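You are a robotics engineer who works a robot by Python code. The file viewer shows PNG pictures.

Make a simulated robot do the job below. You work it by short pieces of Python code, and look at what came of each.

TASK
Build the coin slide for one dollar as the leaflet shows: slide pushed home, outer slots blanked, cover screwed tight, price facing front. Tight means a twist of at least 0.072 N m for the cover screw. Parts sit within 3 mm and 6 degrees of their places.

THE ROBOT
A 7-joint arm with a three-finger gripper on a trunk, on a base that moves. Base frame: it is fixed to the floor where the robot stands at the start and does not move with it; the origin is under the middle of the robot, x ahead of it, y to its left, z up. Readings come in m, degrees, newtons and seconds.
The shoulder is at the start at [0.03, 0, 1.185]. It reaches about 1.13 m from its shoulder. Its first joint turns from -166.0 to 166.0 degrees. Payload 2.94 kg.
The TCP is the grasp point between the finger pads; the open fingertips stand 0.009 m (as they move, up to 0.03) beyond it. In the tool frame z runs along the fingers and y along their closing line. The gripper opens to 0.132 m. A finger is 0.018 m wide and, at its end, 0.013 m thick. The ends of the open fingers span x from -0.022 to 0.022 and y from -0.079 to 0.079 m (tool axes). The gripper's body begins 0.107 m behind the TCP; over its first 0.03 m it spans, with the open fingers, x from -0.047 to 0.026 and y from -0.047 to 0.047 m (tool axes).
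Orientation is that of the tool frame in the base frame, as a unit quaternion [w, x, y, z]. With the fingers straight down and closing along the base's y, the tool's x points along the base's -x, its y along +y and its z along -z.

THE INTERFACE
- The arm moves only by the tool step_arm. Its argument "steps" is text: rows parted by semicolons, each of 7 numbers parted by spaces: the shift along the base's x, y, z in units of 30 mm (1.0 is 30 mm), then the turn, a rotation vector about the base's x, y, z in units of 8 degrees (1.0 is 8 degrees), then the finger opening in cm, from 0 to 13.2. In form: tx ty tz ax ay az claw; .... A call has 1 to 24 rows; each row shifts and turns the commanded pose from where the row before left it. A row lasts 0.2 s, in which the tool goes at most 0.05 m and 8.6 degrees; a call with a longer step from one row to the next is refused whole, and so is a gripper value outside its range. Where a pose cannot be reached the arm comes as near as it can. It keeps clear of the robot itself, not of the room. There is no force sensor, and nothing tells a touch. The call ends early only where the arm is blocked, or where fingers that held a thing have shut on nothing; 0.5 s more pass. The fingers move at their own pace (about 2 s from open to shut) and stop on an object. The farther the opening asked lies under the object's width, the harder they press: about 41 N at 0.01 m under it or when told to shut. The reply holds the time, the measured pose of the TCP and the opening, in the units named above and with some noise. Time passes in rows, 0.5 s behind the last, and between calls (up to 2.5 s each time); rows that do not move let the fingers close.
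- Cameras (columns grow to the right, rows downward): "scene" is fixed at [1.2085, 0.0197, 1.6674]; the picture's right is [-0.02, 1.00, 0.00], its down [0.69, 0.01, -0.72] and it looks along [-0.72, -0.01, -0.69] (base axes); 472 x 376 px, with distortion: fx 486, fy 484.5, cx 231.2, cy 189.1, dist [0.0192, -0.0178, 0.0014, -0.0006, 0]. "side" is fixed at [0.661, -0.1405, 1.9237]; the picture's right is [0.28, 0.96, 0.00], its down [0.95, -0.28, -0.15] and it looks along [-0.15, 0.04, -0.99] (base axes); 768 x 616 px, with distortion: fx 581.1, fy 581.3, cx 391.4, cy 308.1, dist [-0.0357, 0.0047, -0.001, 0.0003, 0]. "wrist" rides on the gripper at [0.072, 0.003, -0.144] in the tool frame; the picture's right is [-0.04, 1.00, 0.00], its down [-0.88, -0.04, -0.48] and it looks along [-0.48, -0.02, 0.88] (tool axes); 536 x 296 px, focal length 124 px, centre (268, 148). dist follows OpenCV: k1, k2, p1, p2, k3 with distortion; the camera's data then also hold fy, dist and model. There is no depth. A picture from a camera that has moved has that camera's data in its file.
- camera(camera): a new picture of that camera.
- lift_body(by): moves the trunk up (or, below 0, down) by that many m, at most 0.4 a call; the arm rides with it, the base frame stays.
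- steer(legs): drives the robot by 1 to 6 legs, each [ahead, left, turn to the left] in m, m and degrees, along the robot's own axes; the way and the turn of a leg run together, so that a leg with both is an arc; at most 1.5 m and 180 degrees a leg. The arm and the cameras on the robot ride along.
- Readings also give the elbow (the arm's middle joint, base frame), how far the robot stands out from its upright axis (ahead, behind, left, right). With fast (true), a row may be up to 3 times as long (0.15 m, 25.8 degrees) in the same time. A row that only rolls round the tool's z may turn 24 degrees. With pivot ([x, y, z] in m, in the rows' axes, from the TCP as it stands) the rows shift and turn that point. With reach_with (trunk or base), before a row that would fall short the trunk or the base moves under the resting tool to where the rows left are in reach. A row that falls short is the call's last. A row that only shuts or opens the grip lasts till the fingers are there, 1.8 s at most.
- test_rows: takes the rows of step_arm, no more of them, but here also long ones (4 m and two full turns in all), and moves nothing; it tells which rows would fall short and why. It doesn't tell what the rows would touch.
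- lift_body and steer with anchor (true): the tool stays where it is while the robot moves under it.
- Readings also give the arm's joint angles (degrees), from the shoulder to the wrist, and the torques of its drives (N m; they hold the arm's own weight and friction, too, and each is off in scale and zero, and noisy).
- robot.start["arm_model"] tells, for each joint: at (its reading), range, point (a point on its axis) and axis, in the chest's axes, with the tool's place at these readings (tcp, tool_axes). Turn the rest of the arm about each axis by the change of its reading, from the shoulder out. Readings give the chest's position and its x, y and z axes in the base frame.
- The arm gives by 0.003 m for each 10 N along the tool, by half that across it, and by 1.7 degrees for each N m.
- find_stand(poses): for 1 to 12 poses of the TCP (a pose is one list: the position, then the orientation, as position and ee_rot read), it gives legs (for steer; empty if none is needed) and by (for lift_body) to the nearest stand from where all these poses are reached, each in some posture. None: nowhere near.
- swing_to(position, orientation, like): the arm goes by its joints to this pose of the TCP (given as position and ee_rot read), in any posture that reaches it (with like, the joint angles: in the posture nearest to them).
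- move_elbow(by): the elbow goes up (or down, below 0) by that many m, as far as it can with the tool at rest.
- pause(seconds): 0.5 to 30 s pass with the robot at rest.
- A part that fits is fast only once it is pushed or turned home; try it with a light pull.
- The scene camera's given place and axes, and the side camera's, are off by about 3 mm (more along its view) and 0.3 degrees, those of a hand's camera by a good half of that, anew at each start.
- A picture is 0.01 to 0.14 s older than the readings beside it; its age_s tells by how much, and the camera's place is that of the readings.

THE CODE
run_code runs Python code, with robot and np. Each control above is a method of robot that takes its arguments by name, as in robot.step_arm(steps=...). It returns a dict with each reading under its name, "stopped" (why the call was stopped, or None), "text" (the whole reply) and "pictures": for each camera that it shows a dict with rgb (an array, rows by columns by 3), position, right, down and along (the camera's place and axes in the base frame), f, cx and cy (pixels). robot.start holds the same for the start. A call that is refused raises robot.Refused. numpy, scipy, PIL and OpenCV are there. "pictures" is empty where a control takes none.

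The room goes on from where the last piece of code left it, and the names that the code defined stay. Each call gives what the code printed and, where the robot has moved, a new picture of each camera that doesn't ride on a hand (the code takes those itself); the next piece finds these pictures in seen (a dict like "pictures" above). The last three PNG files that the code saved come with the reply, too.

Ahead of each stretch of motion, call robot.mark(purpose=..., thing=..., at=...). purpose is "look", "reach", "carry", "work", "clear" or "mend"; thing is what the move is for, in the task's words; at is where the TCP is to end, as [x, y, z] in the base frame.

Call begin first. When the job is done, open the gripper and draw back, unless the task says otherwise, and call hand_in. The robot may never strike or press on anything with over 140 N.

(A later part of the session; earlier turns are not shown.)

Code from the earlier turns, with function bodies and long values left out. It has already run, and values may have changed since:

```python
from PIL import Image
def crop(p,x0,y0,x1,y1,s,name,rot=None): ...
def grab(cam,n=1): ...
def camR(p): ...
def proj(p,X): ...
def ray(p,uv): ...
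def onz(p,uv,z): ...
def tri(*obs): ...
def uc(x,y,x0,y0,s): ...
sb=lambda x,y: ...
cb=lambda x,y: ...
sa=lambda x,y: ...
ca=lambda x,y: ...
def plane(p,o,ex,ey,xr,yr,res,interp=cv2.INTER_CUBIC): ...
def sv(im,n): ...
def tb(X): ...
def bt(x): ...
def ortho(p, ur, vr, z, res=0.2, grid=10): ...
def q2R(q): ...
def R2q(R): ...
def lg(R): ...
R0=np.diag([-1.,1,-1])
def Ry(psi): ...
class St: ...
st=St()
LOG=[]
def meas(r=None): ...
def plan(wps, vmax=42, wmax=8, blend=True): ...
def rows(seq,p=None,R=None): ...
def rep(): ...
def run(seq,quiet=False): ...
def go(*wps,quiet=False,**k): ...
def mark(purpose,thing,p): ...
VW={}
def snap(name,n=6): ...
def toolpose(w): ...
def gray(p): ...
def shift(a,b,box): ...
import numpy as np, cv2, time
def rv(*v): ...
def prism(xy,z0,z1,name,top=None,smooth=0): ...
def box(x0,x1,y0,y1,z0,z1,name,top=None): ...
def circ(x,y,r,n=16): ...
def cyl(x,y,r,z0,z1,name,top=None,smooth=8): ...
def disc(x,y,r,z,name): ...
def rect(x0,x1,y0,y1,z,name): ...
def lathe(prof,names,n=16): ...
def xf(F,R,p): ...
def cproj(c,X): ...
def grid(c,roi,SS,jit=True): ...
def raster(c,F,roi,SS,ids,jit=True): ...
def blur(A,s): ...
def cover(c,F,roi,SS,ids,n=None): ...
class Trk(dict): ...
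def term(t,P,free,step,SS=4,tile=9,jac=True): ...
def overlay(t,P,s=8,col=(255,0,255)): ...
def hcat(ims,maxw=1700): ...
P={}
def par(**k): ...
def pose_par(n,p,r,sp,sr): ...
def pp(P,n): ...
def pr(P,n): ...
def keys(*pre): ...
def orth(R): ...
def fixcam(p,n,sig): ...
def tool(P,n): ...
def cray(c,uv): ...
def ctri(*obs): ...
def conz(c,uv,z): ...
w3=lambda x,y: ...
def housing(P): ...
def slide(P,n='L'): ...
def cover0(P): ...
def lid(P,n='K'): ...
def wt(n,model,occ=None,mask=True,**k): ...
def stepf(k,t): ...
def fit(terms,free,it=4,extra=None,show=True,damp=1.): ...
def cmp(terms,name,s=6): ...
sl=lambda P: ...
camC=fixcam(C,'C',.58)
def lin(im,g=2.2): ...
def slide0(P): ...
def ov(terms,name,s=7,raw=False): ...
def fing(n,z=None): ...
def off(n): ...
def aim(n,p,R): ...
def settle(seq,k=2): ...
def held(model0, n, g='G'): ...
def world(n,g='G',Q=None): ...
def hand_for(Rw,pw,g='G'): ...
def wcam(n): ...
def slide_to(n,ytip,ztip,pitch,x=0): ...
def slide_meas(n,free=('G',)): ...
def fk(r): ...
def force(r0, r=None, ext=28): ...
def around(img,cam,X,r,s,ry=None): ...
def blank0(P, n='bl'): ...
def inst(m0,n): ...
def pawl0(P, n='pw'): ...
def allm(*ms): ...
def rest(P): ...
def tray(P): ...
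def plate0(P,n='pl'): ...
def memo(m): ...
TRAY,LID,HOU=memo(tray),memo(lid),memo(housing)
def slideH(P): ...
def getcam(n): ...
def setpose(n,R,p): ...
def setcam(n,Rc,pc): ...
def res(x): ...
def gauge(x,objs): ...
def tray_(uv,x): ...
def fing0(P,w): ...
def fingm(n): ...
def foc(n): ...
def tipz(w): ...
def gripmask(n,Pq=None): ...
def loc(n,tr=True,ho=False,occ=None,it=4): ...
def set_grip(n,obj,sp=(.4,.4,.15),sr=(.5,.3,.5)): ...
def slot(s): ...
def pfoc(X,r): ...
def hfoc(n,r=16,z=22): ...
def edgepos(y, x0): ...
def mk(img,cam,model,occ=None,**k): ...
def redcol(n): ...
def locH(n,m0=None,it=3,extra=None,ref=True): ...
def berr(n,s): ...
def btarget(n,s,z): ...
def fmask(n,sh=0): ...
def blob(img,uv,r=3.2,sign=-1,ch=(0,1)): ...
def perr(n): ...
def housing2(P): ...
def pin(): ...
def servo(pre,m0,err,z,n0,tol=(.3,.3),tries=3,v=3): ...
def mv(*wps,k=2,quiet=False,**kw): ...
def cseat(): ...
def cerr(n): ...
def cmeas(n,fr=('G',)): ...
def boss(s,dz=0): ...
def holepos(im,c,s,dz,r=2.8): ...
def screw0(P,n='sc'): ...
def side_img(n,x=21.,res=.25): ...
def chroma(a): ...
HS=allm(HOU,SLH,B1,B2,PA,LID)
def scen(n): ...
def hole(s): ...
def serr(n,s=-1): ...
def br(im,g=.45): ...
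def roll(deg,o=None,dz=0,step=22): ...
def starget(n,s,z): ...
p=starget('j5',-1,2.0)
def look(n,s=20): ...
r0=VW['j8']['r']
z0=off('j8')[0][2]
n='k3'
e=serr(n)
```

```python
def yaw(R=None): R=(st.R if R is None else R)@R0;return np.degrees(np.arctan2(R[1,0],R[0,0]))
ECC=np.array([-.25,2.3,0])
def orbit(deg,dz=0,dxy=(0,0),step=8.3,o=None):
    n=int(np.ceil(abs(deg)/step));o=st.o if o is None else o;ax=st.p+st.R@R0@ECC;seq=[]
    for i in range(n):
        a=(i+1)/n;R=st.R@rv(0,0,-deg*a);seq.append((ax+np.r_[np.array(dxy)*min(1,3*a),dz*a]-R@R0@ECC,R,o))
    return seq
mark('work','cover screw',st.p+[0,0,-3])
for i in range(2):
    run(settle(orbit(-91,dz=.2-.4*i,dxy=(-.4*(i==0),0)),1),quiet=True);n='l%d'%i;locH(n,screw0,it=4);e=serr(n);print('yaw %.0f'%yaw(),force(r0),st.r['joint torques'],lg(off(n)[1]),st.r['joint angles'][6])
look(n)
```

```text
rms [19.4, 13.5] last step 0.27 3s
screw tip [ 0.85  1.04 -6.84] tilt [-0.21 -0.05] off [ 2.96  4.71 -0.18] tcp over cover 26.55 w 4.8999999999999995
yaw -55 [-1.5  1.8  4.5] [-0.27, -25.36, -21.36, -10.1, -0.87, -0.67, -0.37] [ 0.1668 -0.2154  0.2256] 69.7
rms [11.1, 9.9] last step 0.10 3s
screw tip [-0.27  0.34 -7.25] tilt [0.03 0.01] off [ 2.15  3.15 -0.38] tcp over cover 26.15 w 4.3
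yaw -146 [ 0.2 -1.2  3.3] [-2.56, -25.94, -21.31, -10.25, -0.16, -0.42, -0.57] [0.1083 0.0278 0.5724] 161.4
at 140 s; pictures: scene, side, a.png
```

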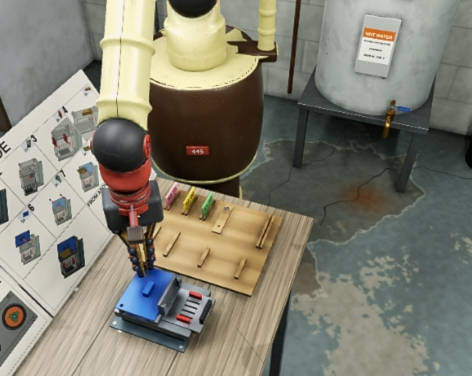

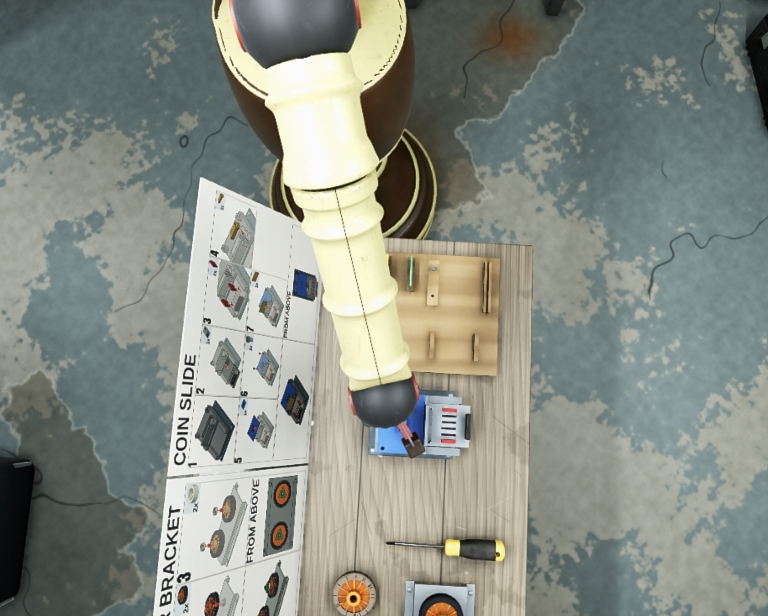

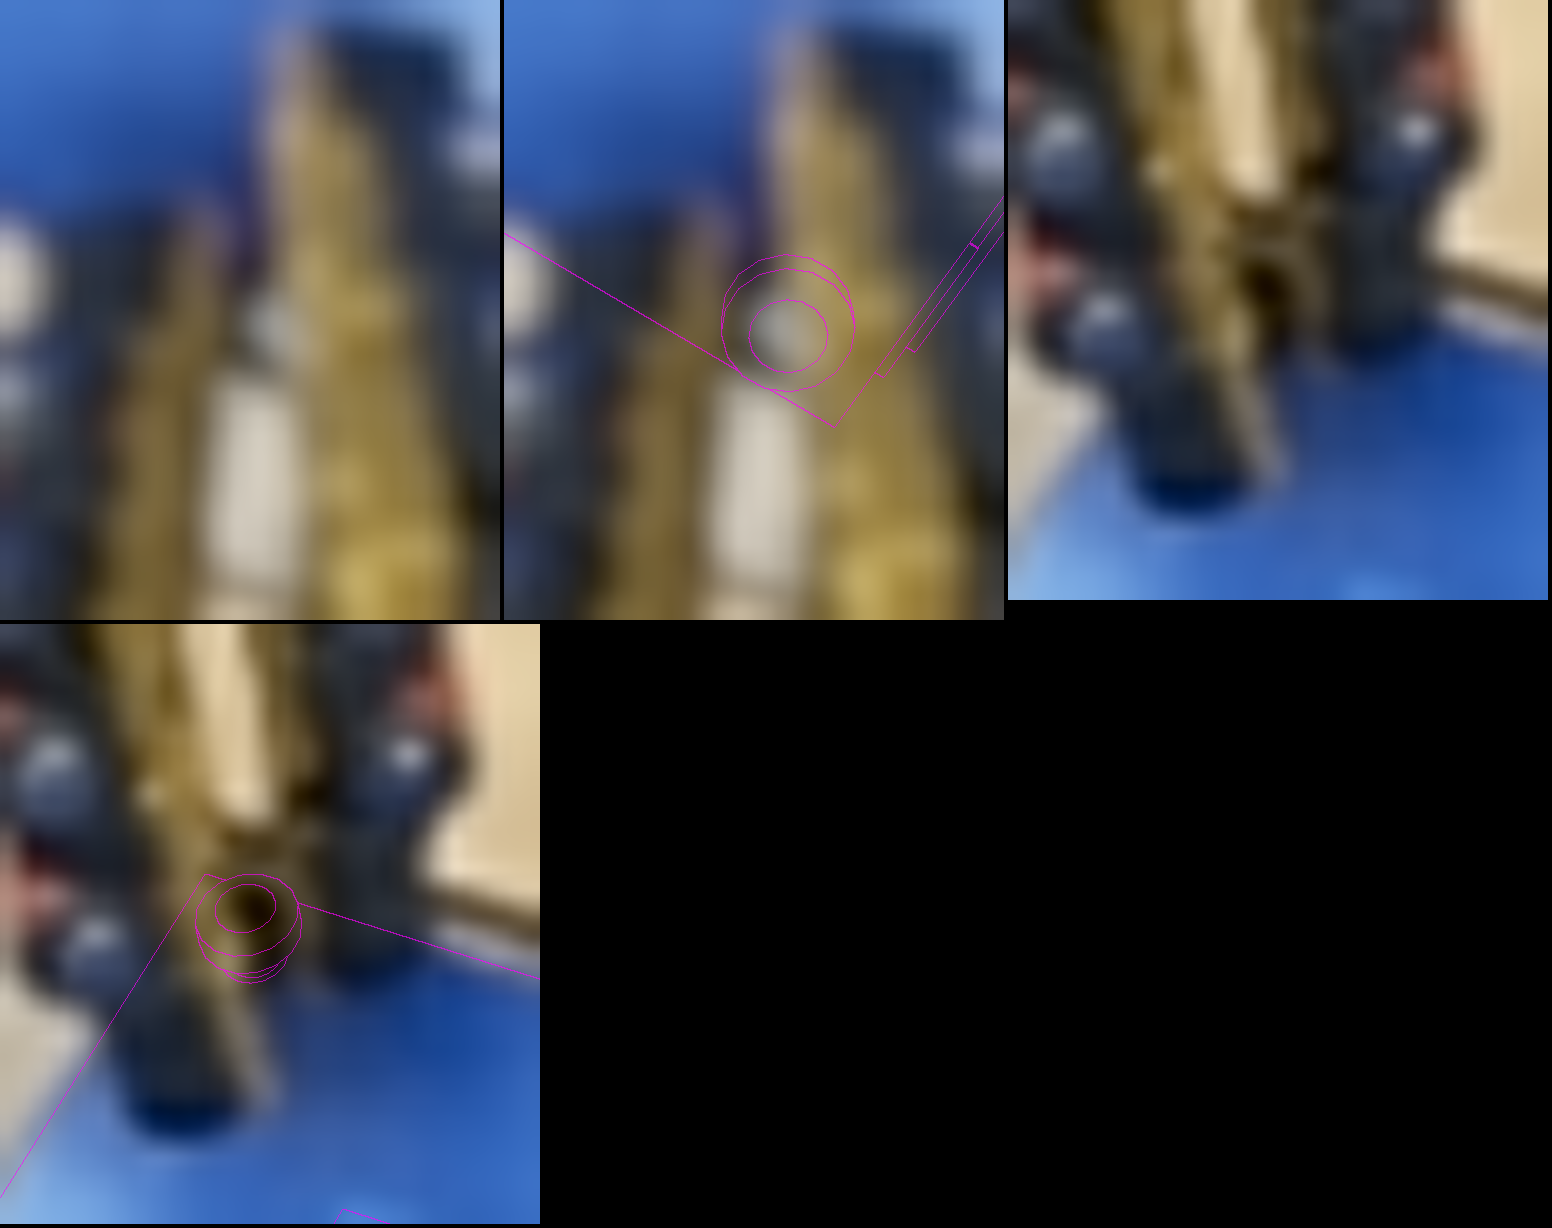

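```python
import inspect
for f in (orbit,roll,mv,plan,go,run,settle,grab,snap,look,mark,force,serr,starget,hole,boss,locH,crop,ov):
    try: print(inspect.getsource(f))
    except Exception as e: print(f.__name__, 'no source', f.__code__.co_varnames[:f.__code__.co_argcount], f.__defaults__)
print(st.p, st.o, st.r['text'])
```

```text
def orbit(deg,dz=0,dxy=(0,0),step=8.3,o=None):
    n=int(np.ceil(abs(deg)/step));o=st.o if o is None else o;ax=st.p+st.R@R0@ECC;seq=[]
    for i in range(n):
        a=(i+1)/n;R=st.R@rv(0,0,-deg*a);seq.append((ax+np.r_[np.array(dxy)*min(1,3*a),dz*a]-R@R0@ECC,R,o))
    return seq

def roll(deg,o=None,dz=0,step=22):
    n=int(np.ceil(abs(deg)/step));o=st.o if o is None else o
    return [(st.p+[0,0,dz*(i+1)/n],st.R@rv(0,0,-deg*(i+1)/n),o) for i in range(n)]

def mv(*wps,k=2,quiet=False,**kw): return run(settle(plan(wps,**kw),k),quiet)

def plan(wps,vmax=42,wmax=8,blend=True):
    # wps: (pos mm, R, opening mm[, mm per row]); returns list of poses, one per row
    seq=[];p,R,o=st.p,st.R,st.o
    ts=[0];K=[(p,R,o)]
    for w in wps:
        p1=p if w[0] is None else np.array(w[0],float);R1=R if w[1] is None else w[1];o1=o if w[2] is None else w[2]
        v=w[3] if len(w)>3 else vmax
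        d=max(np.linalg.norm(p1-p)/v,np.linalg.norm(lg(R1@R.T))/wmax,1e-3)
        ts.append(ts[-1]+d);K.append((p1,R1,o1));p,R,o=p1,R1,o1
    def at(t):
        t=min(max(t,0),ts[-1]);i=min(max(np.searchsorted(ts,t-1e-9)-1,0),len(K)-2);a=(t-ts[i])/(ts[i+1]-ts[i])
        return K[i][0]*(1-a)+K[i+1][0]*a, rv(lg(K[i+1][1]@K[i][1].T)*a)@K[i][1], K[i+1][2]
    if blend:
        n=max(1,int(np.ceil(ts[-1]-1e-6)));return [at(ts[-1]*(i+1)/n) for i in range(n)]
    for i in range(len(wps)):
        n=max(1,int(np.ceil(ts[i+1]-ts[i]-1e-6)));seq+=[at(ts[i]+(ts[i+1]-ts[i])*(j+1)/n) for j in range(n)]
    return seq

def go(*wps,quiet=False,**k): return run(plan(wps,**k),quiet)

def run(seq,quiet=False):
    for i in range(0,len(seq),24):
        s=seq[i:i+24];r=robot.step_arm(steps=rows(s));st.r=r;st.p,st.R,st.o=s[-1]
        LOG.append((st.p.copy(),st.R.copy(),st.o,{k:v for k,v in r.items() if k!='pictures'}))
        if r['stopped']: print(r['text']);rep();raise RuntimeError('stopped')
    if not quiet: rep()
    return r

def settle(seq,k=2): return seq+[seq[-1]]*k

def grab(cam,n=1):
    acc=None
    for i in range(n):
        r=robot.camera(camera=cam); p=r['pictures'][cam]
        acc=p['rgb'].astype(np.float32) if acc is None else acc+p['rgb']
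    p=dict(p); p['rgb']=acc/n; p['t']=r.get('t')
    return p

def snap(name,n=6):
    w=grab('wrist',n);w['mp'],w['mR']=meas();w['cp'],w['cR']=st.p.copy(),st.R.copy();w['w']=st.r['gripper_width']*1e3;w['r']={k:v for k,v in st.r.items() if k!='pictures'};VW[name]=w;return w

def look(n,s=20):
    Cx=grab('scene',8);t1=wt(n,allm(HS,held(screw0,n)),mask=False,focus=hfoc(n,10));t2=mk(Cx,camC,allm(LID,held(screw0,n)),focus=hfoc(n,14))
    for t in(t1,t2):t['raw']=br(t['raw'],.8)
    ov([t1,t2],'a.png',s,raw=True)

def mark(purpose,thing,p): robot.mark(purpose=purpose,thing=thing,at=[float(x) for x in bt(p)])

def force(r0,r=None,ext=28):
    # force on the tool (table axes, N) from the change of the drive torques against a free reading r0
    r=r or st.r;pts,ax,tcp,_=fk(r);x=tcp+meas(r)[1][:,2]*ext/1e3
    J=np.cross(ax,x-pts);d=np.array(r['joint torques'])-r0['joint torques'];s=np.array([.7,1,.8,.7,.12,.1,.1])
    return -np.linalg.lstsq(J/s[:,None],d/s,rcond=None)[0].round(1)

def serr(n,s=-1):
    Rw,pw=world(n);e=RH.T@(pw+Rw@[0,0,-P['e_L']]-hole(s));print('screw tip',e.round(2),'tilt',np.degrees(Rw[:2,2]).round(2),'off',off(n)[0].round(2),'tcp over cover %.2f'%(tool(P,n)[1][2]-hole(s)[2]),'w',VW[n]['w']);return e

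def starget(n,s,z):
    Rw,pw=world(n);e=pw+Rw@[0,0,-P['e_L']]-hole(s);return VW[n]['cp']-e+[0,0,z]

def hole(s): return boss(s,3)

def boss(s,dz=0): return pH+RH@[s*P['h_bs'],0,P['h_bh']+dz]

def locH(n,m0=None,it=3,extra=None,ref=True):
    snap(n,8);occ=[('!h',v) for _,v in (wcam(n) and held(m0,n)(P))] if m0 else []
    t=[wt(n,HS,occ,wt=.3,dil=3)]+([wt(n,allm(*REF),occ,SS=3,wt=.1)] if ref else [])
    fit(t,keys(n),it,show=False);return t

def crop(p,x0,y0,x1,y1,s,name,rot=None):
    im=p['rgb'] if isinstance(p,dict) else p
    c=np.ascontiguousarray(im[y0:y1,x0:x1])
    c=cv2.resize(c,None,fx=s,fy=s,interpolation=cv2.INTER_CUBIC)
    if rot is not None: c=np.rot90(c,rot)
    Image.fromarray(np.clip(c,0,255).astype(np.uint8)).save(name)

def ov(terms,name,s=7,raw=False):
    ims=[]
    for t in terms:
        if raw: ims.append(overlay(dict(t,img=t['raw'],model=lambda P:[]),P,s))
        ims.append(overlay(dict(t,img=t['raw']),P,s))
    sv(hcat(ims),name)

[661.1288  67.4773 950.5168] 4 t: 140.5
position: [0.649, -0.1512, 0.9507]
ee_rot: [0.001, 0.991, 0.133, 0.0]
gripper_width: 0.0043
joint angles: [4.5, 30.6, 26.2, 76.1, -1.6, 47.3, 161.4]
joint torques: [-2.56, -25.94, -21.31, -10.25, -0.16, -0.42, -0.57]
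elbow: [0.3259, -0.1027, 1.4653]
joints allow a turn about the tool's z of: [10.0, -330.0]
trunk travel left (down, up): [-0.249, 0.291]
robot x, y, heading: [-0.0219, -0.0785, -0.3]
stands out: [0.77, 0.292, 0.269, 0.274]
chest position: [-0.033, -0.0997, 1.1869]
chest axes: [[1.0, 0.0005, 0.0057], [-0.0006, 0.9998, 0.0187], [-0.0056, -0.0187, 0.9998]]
at 140 s; pictures: none, as the robot has not moved
```

```python
snap('l2',8);look('l2',20)
Cx=grab('scene',8);Sx=grab('side',8)
crop(VW['l2'],208,130,328,240,8,'b.png')
crop(Cx,130,130,250,230,8,'c.png')
```

```text
Traceback (most recent call last):
  File "code83", line 10, in look
    Cx=grab('scene',8);t1=wt(n,allm(HS,held(screw0,n)),mask=False,focus=hfoc(n,10));t2=mk(Cx,camC,allm(LID,held(screw0,n)),focus=hfoc(n,14))
                                                                        ~~~~^^^^^^
  File "code38", line 2, in hfoc
    R,p=tool(P,n);return [p+R@[x,y,z] for x in(-r-6,r+6) for y in(-r,r)]
        ~~~~^^^^^
  File "code11", line 153, in tool
    return pr(P,n)@w['tR'],w['tp']+pp(P,n)
           ~~^^^^^
  File "code11", line 137, in pr
    def pr(P,n): return rv(P[n+'_rx'],P[n+'_ry'],0)@rv(0,0,P[n+'_rz'])
                           ~^^^^^^^^^
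KeyError: 'l2_rx'
at 140 s; pictures: none, as the robot has not moved
```

```python
wcam('l2');look('l2',20)
Cx=grab('scene',8);Sx=grab('side',8)
crop(VW['l2'],208,100,328,210,8,'b.png')
crop(Cx,70,170,190,280,8,'c.png')
```

```text
at 140 s; pictures: a.png, b.png, c.png
```

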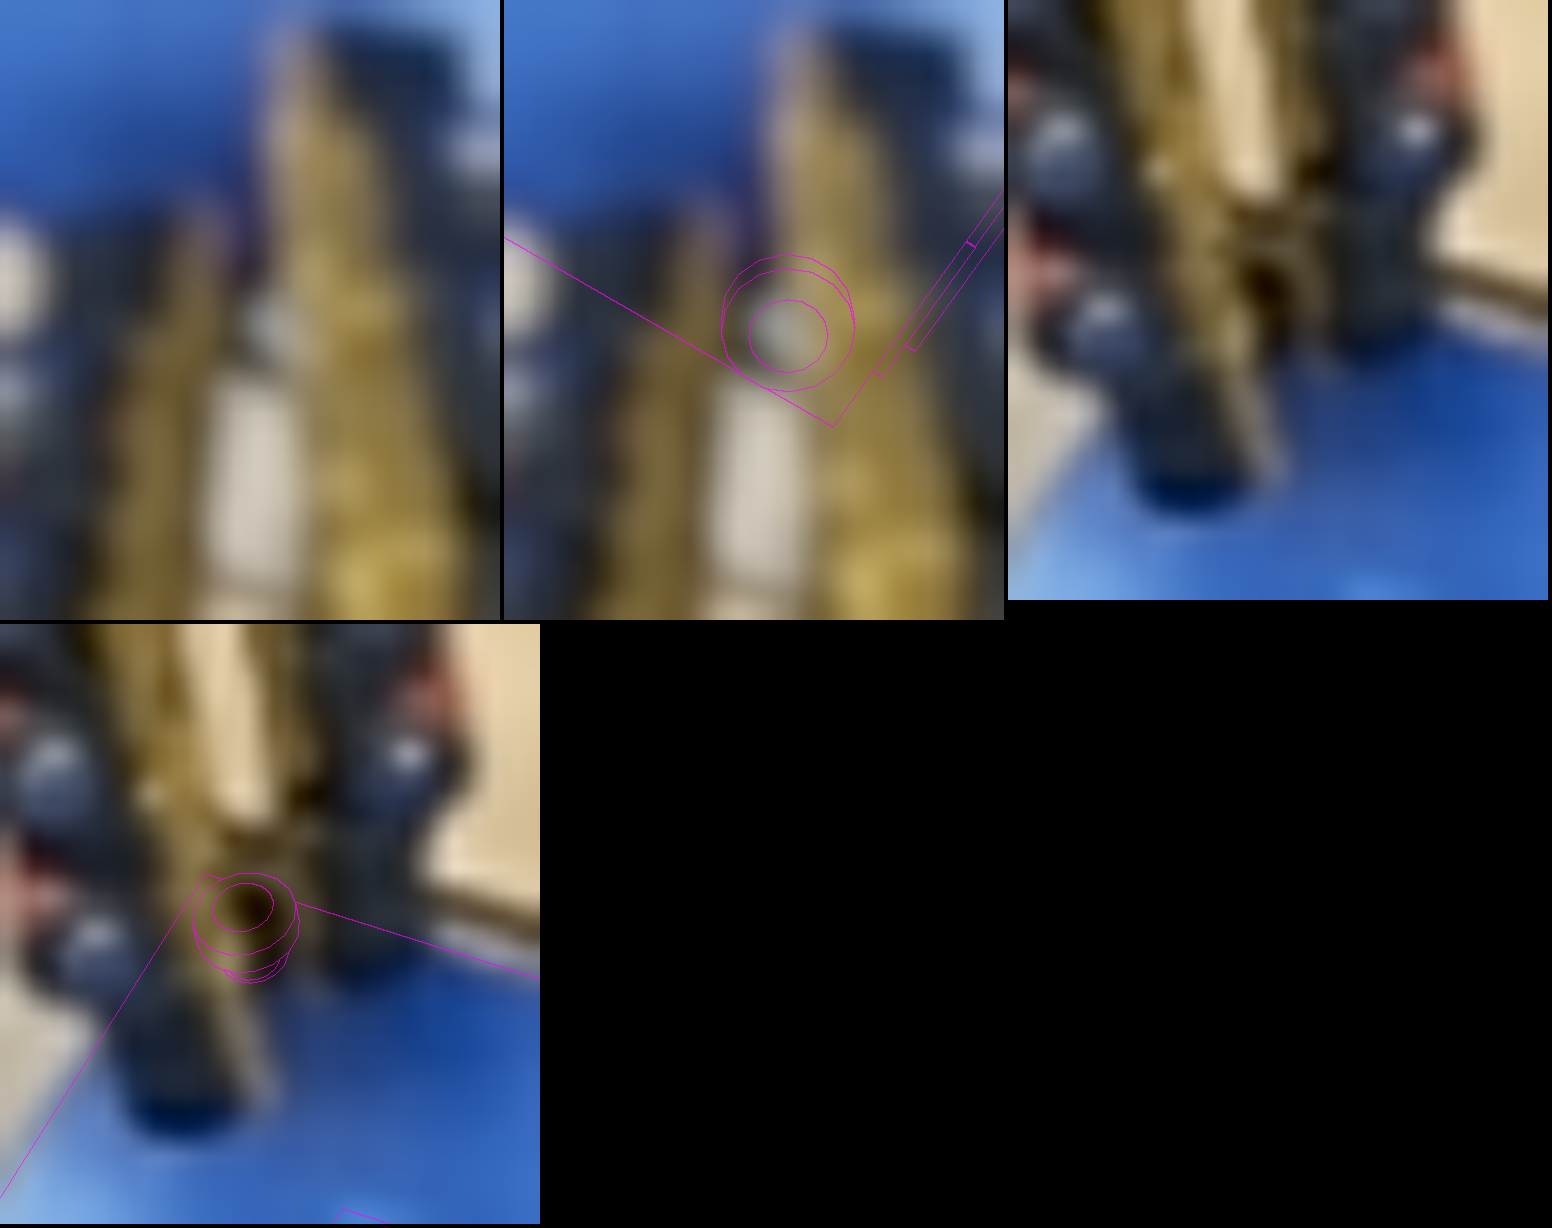

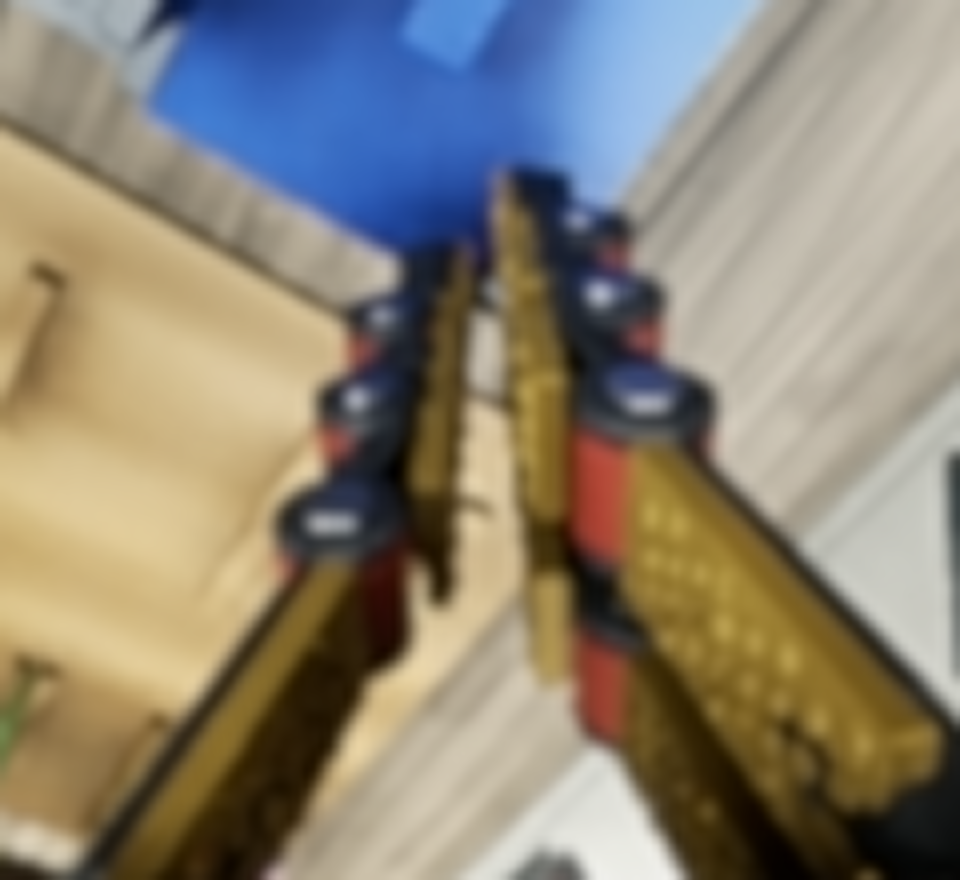

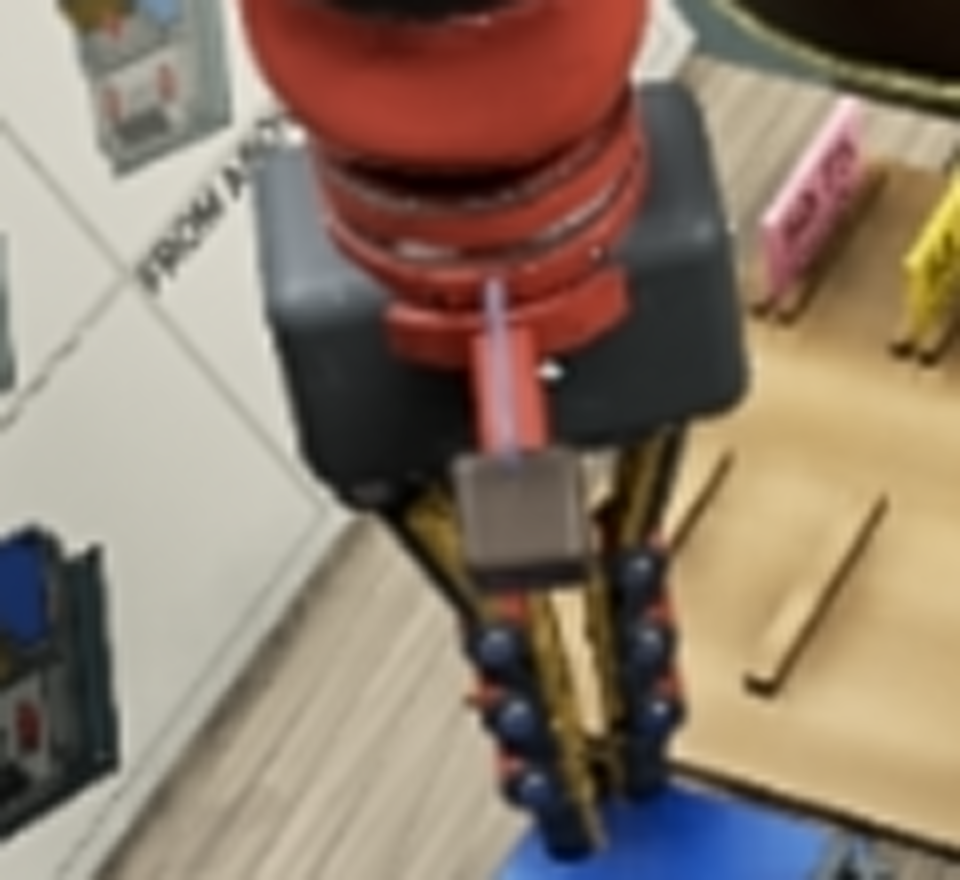

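```python
def avg(n=24,show=True):
    rs=[robot.camera(camera='wrist') for i in range(n)]
    r={k:v for k,v in rs[-1].items() if k!='pictures'}
    for k in('joint torques','joint angles','position','gripper_width'): r[k]=np.mean([x[k] for x in rs],0)
    ys=[lg(meas(x)[1]@st.R.T) for x in rs];r['lag']=np.mean(ys,0)
    if show: print('tq',r['joint torques'].round(3),'sd7 %.3f'%np.std([x['joint torques'][6] for x in rs]),'lag',r['lag'].round(2),'w %.2f'%(r['gripper_width']*1e3),'meas-cmd',(tb(r['position'])-st.p).round(2),'j7 %.2f'%r['joint angles'][6])
    return r
a0=avg()
mv((st.p+[0,0,.6],None,18),k=3)
a1=avg();print(force(a1,a0))
locH('m0')
Cx=grab('scene',8);look('m0',16)
crop(VW['m0'],208,100,328,210,8,'b.png');crop(Cx,110,230,190,310,12,'c.png')
```

```text
Traceback (most recent call last):
  File "code90", line 8, in <module>
    a0=avg()
  File "code90", line 4, in avg
    for k in('joint torques','joint angles','position','gripper_width'): r[k]=np.mean([x[k] for x in rs],0)
                                                                                       ~^^^
KeyError: 'joint torques'
at 140 s; pictures: none, as the robot has not moved
```

```python
r=robot.camera(camera='wrist');print({k:v for k,v in r.items() if k!='pictures'})
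for L in LOG[-12:]:
    r=L[3];p,R=meas(r);print(r['t'],(p-L[0]).round(2),lg(R@L[1].T).round(2),r['gripper_width'],r['joint torques'],r['joint angles'][6])
```

```text
{'stopped': None, 'text': 'taken', 'taken': ''}
121.8 [ 0.31  2.78 -1.26] [ 0.19 -0.13 -0.02] 0.0057 [-1.12, -21.33, -20.27, -9.2, -0.24, -0.54, -0.35] -60.4
125.4 [ 2.45  2.9  -2.18] [ 0.14 -0.12 -0.19] 0.0057 [-1.21, -29.31, -23.05, -11.56, -0.37, -0.57, -0.26] -164.0
128.1 [-0.26  3.97 -1.18] [0.22 0.05 0.14] 0.0057 [-1.11, -28.8, -23.71, -11.99, -0.19, -0.52, -0.4] -20.9
129.2 [ 5.22  3.48 -1.78] [0.22 0.05 0.25] 0.0057 [-1.11, -28.33, -23.48, -11.42, -0.38, -0.57, -0.21] -21.3
130.8 [ 1.68  4.28 -2.92] [0.22 0.05 0.25] 0.0057 [-2.01, -29.54, -23.15, -11.09, -0.39, -0.51, -0.3] -21.4
131.7 [ 1.7   4.77 -1.02] [ 0.12 -0.    0.25] 0.0057 [-0.81, -29.25, -22.67, -10.69, -0.33, -0.4, -0.29] -21.4
132.9 [ 1.81  3.22 -2.42] [0.22 0.05 0.25] 0.0057 [-0.51, -28.76, -24.55, -11.05, -0.19, -0.46, -0.39] -21.4
134.0 [ 1.94  3.16 -1.32] [ 0.12 -0.    0.25] 0.0057 [0.64, -28.54, -23.28, -11.18, -0.67, -0.34, -0.35] -21.4
134.7 [ 1.52  3.75 -1.72] [ 0.27 -0.05  0.25] 0.0061 [0.34, -27.59, -22.71, -10.43, -0.63, -0.17, -0.3] -21.5
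135.4 [1.55 3.19 0.28] [0.22 0.05 0.25] 0.0056 [0.76, -25.48, -21.91, -11.23, -0.92, -1.32, -0.5] -21.6
138.0 [3.12 3.35 0.38] [ 0.27 -0.29  0.11] 0.0049 [-0.27, -25.36, -21.36, -10.1, -0.87, -0.67, -0.37] 69.7
140.5 [1.5  3.17 0.18] [ 0.01 -0.06  0.05] 0.0043 [-2.56, -25.94, -21.31, -10.25, -0.16, -0.42, -0.57] 161.4
at 140 s; pictures: none, as the robot has not moved
```

```python
a0=st.r
mv((st.p+[0,0,.6],None,18),k=1)
a1=st.r;print(force(a1,a0))
locH('m0')
Cx=grab('scene',8);look('m0',16)
crop(VW['m0'],208,100,328,210,8,'b.png');crop(Cx,110,230,190,310,12,'c.png')
```

```text
t 141.4 cmd [661.13  67.48 951.12] meas-cmd [ 1.53  3.07 -0.42] rot [ 0.07 -0.16  0.05] w 17.8 stop None tq [-0.5, -26.46, -22.57, -9.63, -0.54, -0.73, -0.36]
[ 1.5 -1.7 -0. ]
rms [11.6, 8.5] last step 0.14 2s
at 142 s; pictures: scene, side, a.png, b.png, c.png
```

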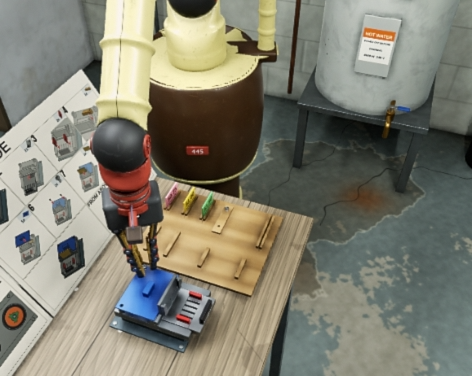

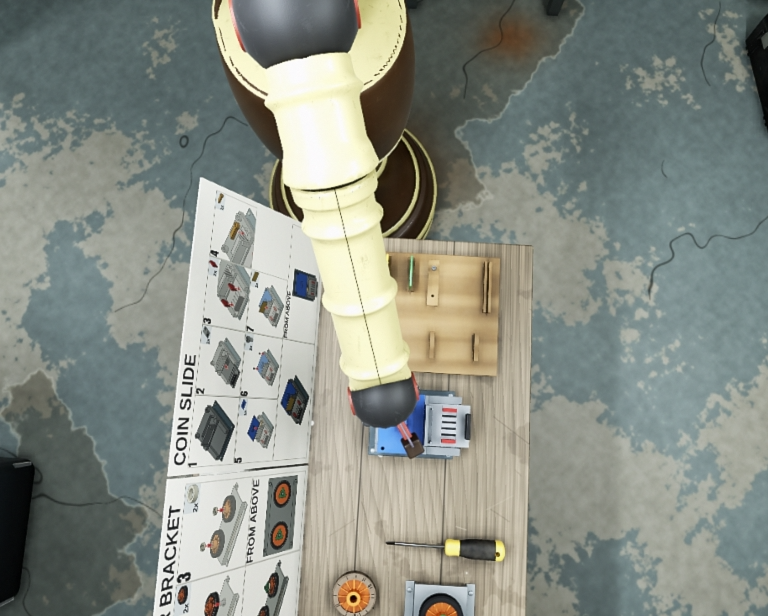

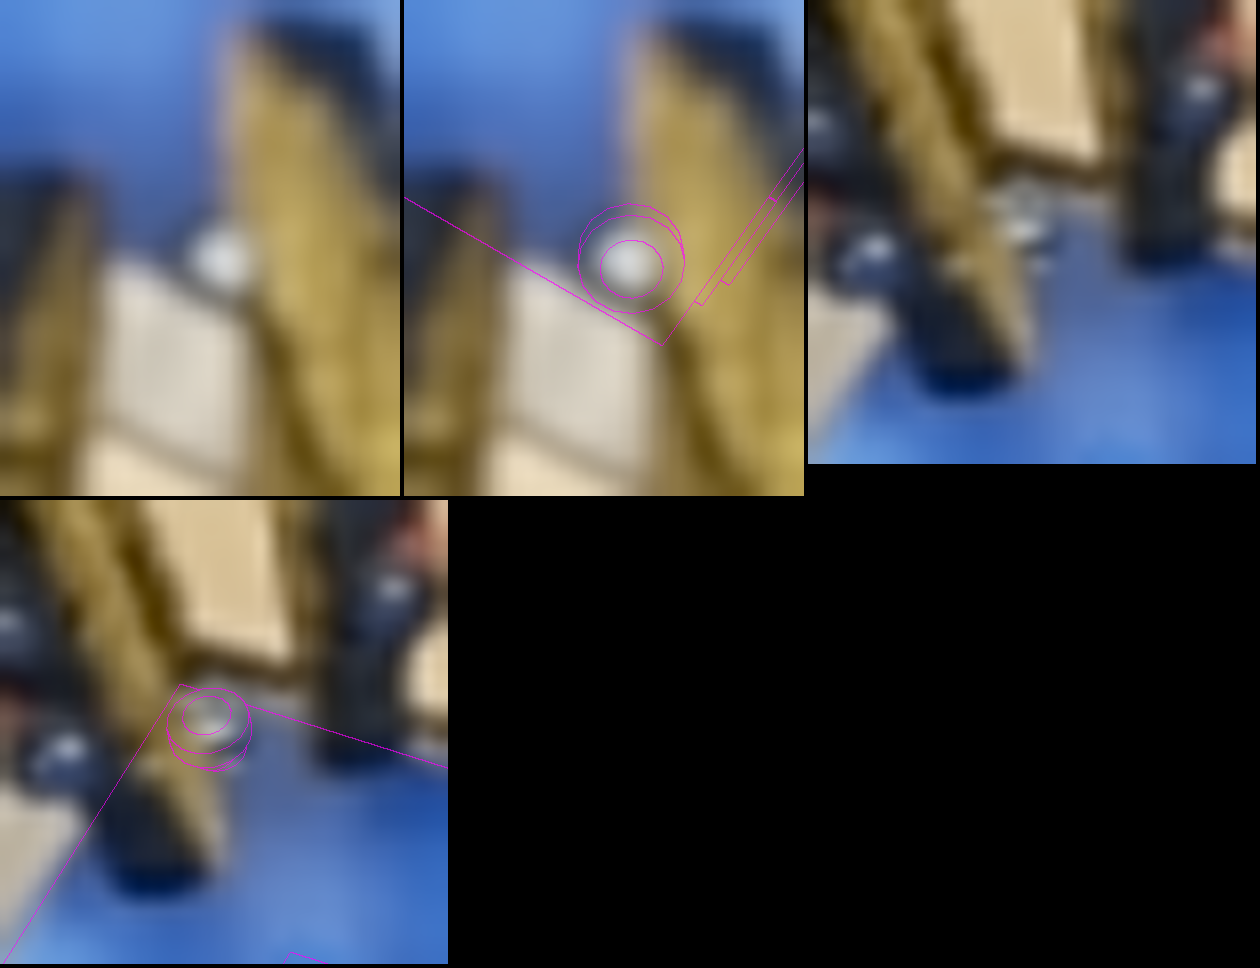

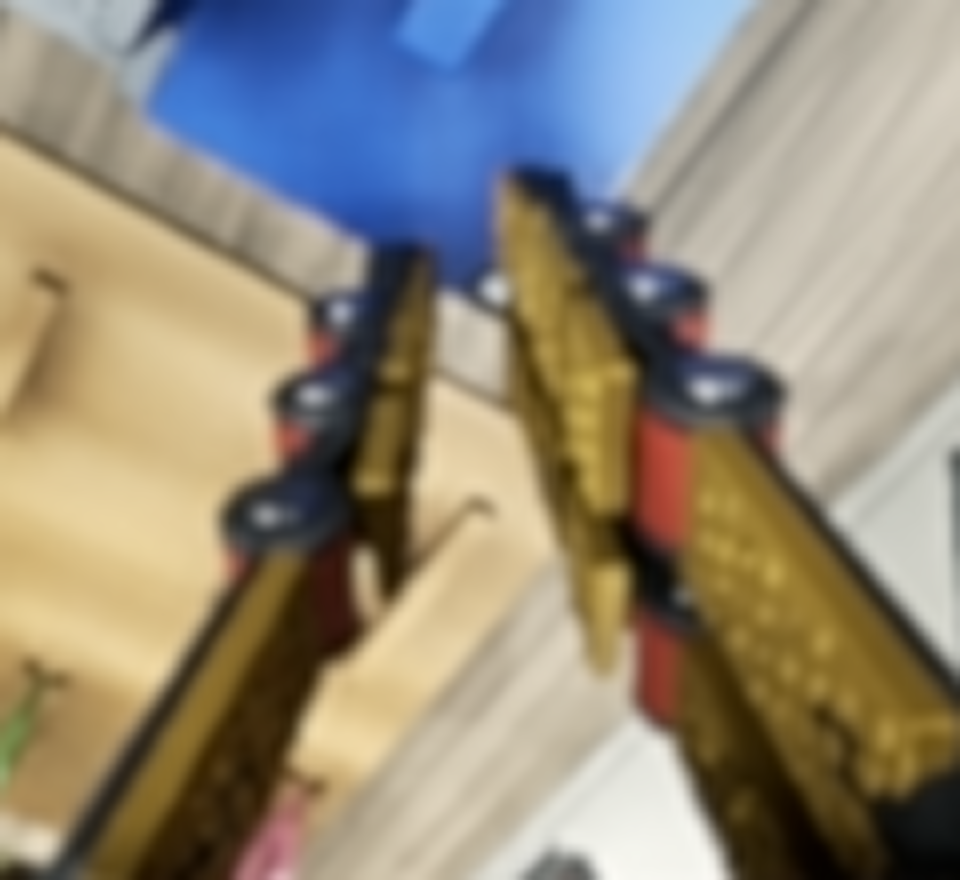

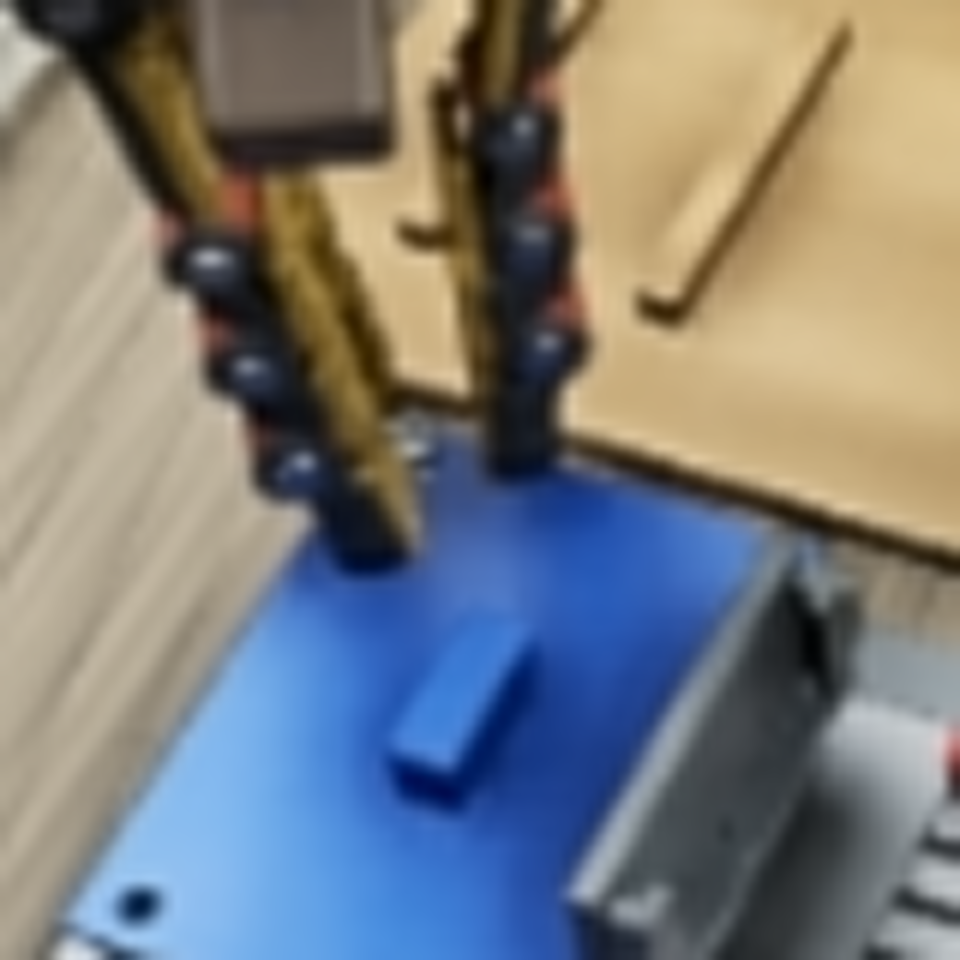

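```python
serr('m0');print(force(VW['j8']['r']),force(VW['j8']['r'],a0))
R,p=tool(P,'m0');print('hole in hand',((R@R0).T@(hole(-1)-p)).round(2),'tilt',lg(R@Ry(-146).T).round(2))
ims=[]
for n in('j8','l0','l2','m0'):
    c=np.ascontiguousarray(VW[n]['rgb'][112:192,232:312]);ims.append(np.clip(cv2.resize(br(c,.8),None,fx=9,fy=9,interpolation=cv2.INTER_CUBIC),0,255).astype(np.uint8));print(n,VW[n]['w'])
Image.fromarray(np.vstack([np.hstack(ims[:2]),np.hstack(ims[2:])])).save('a.png')
print([(n,round(w['w'],1)) for n,w in VW.items()])
```

```text
screw tip [ 0.41 -0.06 -7.4 ] tilt [-0.12 -0.05] off [ 2.76  2.72 -1.12] tcp over cover 26.00 w 17.8
[-1.3  0.5  3.3] [ 0.2 -1.2  3.3]
hole in hand [  0.3    1.42 -26.  ] tilt [ 0.05 -0.12  0.48]
j8 5.7
l0 4.8999999999999995
l2 4.3
m0 17.8
[('start', 132.1), ('a1', 70.0), ('a2', 29.9), ('a3', 29.9), ('p0', 29.9), ('p1', 29.9), ('p2', 29.9), ('p3', 29.9), ('p4', 29.9), ('b1', 29.9), ('b2', 22.0), ('b3', 22.0), ('b4', 7.8), ('c1', 7.8), ('c2', 7.8), ('c3', 7.8), ('c4', 7.8), ('c5', 7.8), ('c6', 7.8), ('c7', 7.8), ('c8', 7.8), ('c9', 7.8), ('d1', 23.8), ('d2', 23.8), ('d3', 17.6), ('d4', 6.0), ('e1', 6.0), ('e2', 6.0), ('e3', 6.0), ('e4', 6.0), ('e5', 6.0), ('e6', 6.0), ('e7', 6.0), ('e8', 6.0), ('e9', 6.0), ('f1', 17.9), ('f2', 6.1), ('f3', 6.1), ('f4', 6.1), ('f5', 6.1), ('f6', 6.1), ('f7', 6.1), ('f8', 6.1), ('f9', 6.1), ('g1', 36.0), ('g2', 36.0), ('g3', 10.8), ('h1', 10.8), ('hA0', 10.8), ('hA1', 10.8), ('h2', 10.8), ('h3', 10.8), ('i1', 23.7), ('i2', 11.9), ('i3', 11.9), ('i4', 11.9), ('i5', 11.9), ('i6', 11.9), ('i7', 11.9), ('i8', 11.9), ('i9', 11.9), ('i10', 11.9), ('i11', 11.9), ('i12', 11.9), ('i13', 11.9), ('j1', 17.6), ('j2', 14.3), ('j3', 6.2), ('j4', 5.7), ('j5', 5.7), ('j6', 5.7), ('j7', 5.7), ('j8', 5.7), ('k0', 5.7),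 ('k1', 5.7), ('k2', 6.1), ('k3', 5.6), ('l0', 4.9), ('l1', 4.3), ('l2', 4.3), ('m0', 17.8)]
at 142 s; pictures: a.png
```

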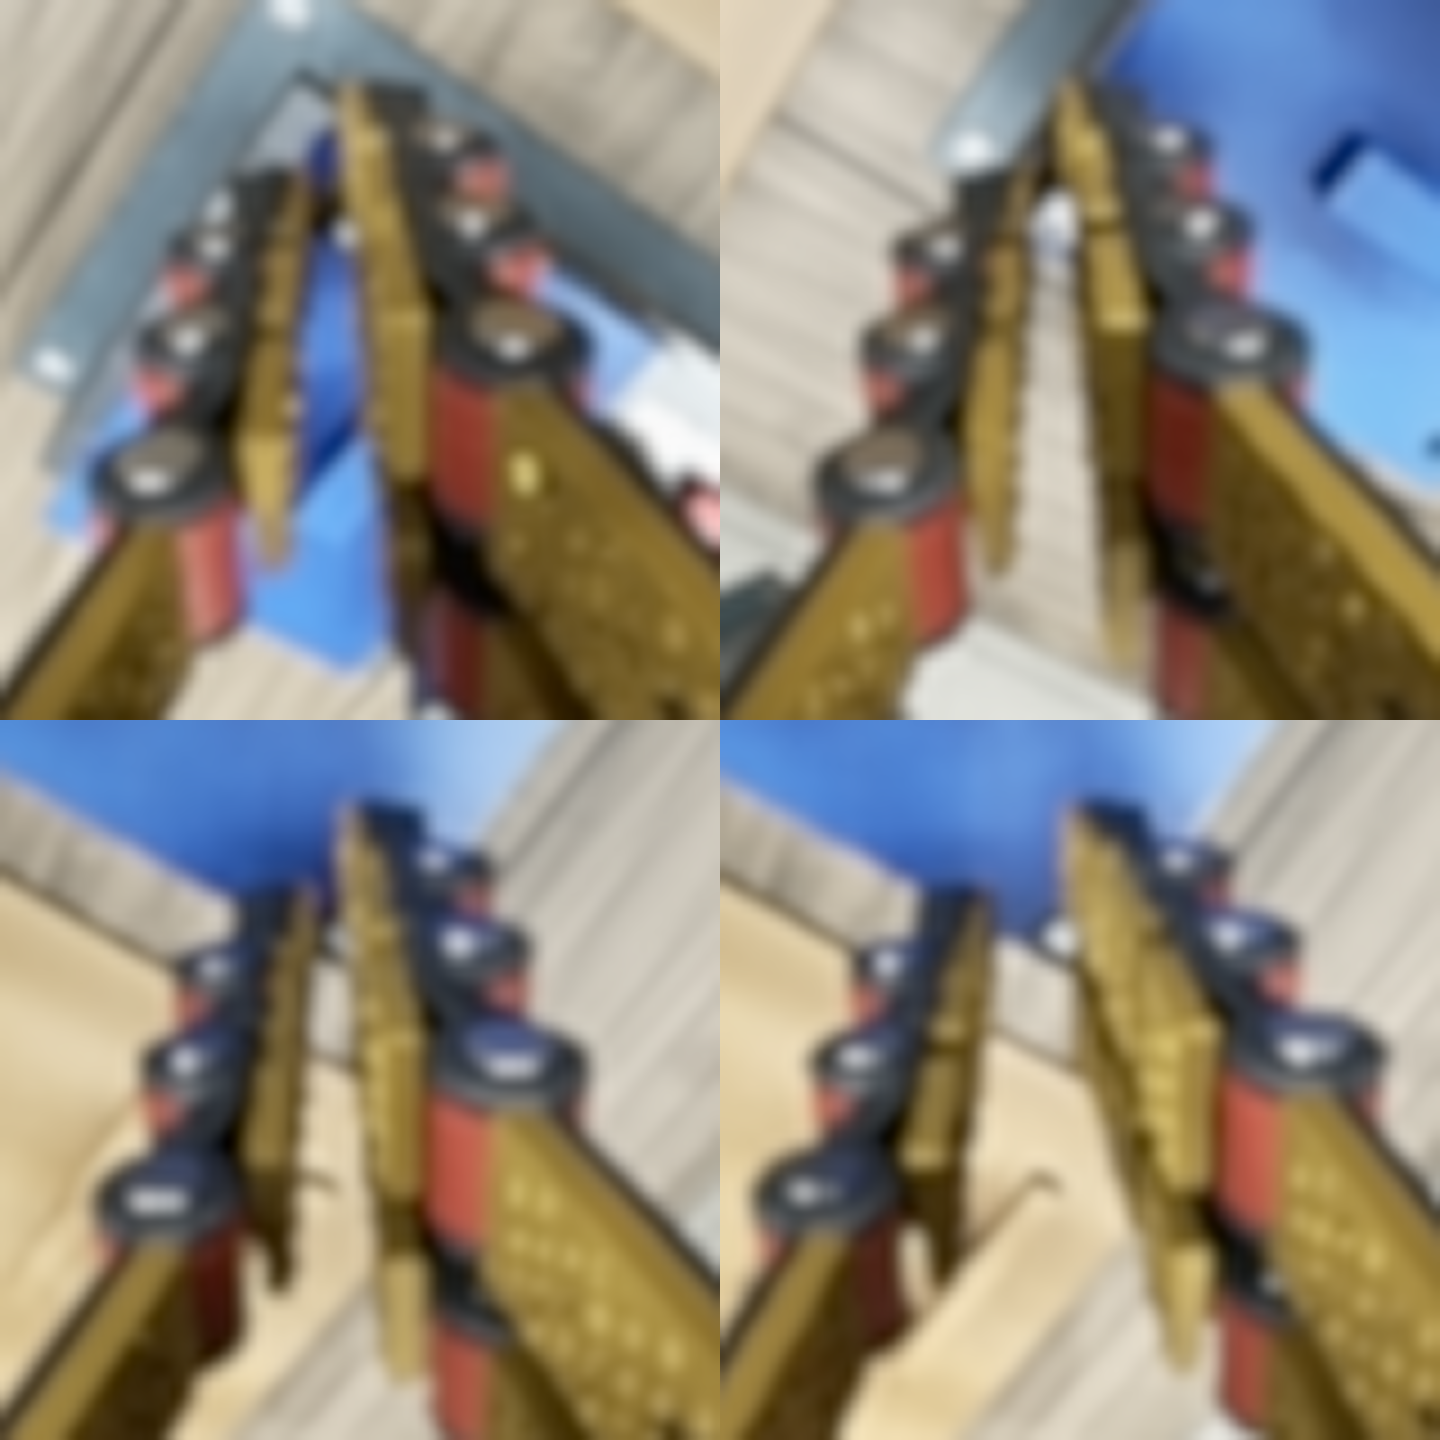

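```python
mark('work','cover screw',st.p+[0,0,5])
mv((st.p+[0,0,5],None,None,1.7),k=1)
locH('m1');serr('m1');print(force(VW['j8']['r']))
def four(ns,name='a.png'):
    ims=[np.clip(cv2.resize(br(np.ascontiguousarray(VW[n]['rgb'][112:192,232:312]),.8),None,fx=9,fy=9,interpolation=cv2.INTER_CUBIC),0,255).astype(np.uint8) for n in ns]
    Image.fromarray(np.hstack(ims)).save(name)
four(['m0','m1']);Cx=grab('scene',8);crop(Cx,110,230,190,310,12,'c.png')
```

```text
t 142.4 cmd [661.13  67.48 956.12] meas-cmd [ 1.6   5.   -5.82] rot [0.32 0.1  0.16] w 17.8 stop None tq [1.88, -31.81, -25.23, -11.95, -1.02, 0.11, -0.28]
rms [11.0, 8.3] last step 0.07 2s
screw tip [-0.67  1.44 -6.75] tilt [ 0.09 -0.21] off [ 1.8   4.13 -5.47] tcp over cover 26.66 w 17.8
[ 0.7  3.7 -5.5]
at 142 s; pictures: scene, side, a.png, c.png
```

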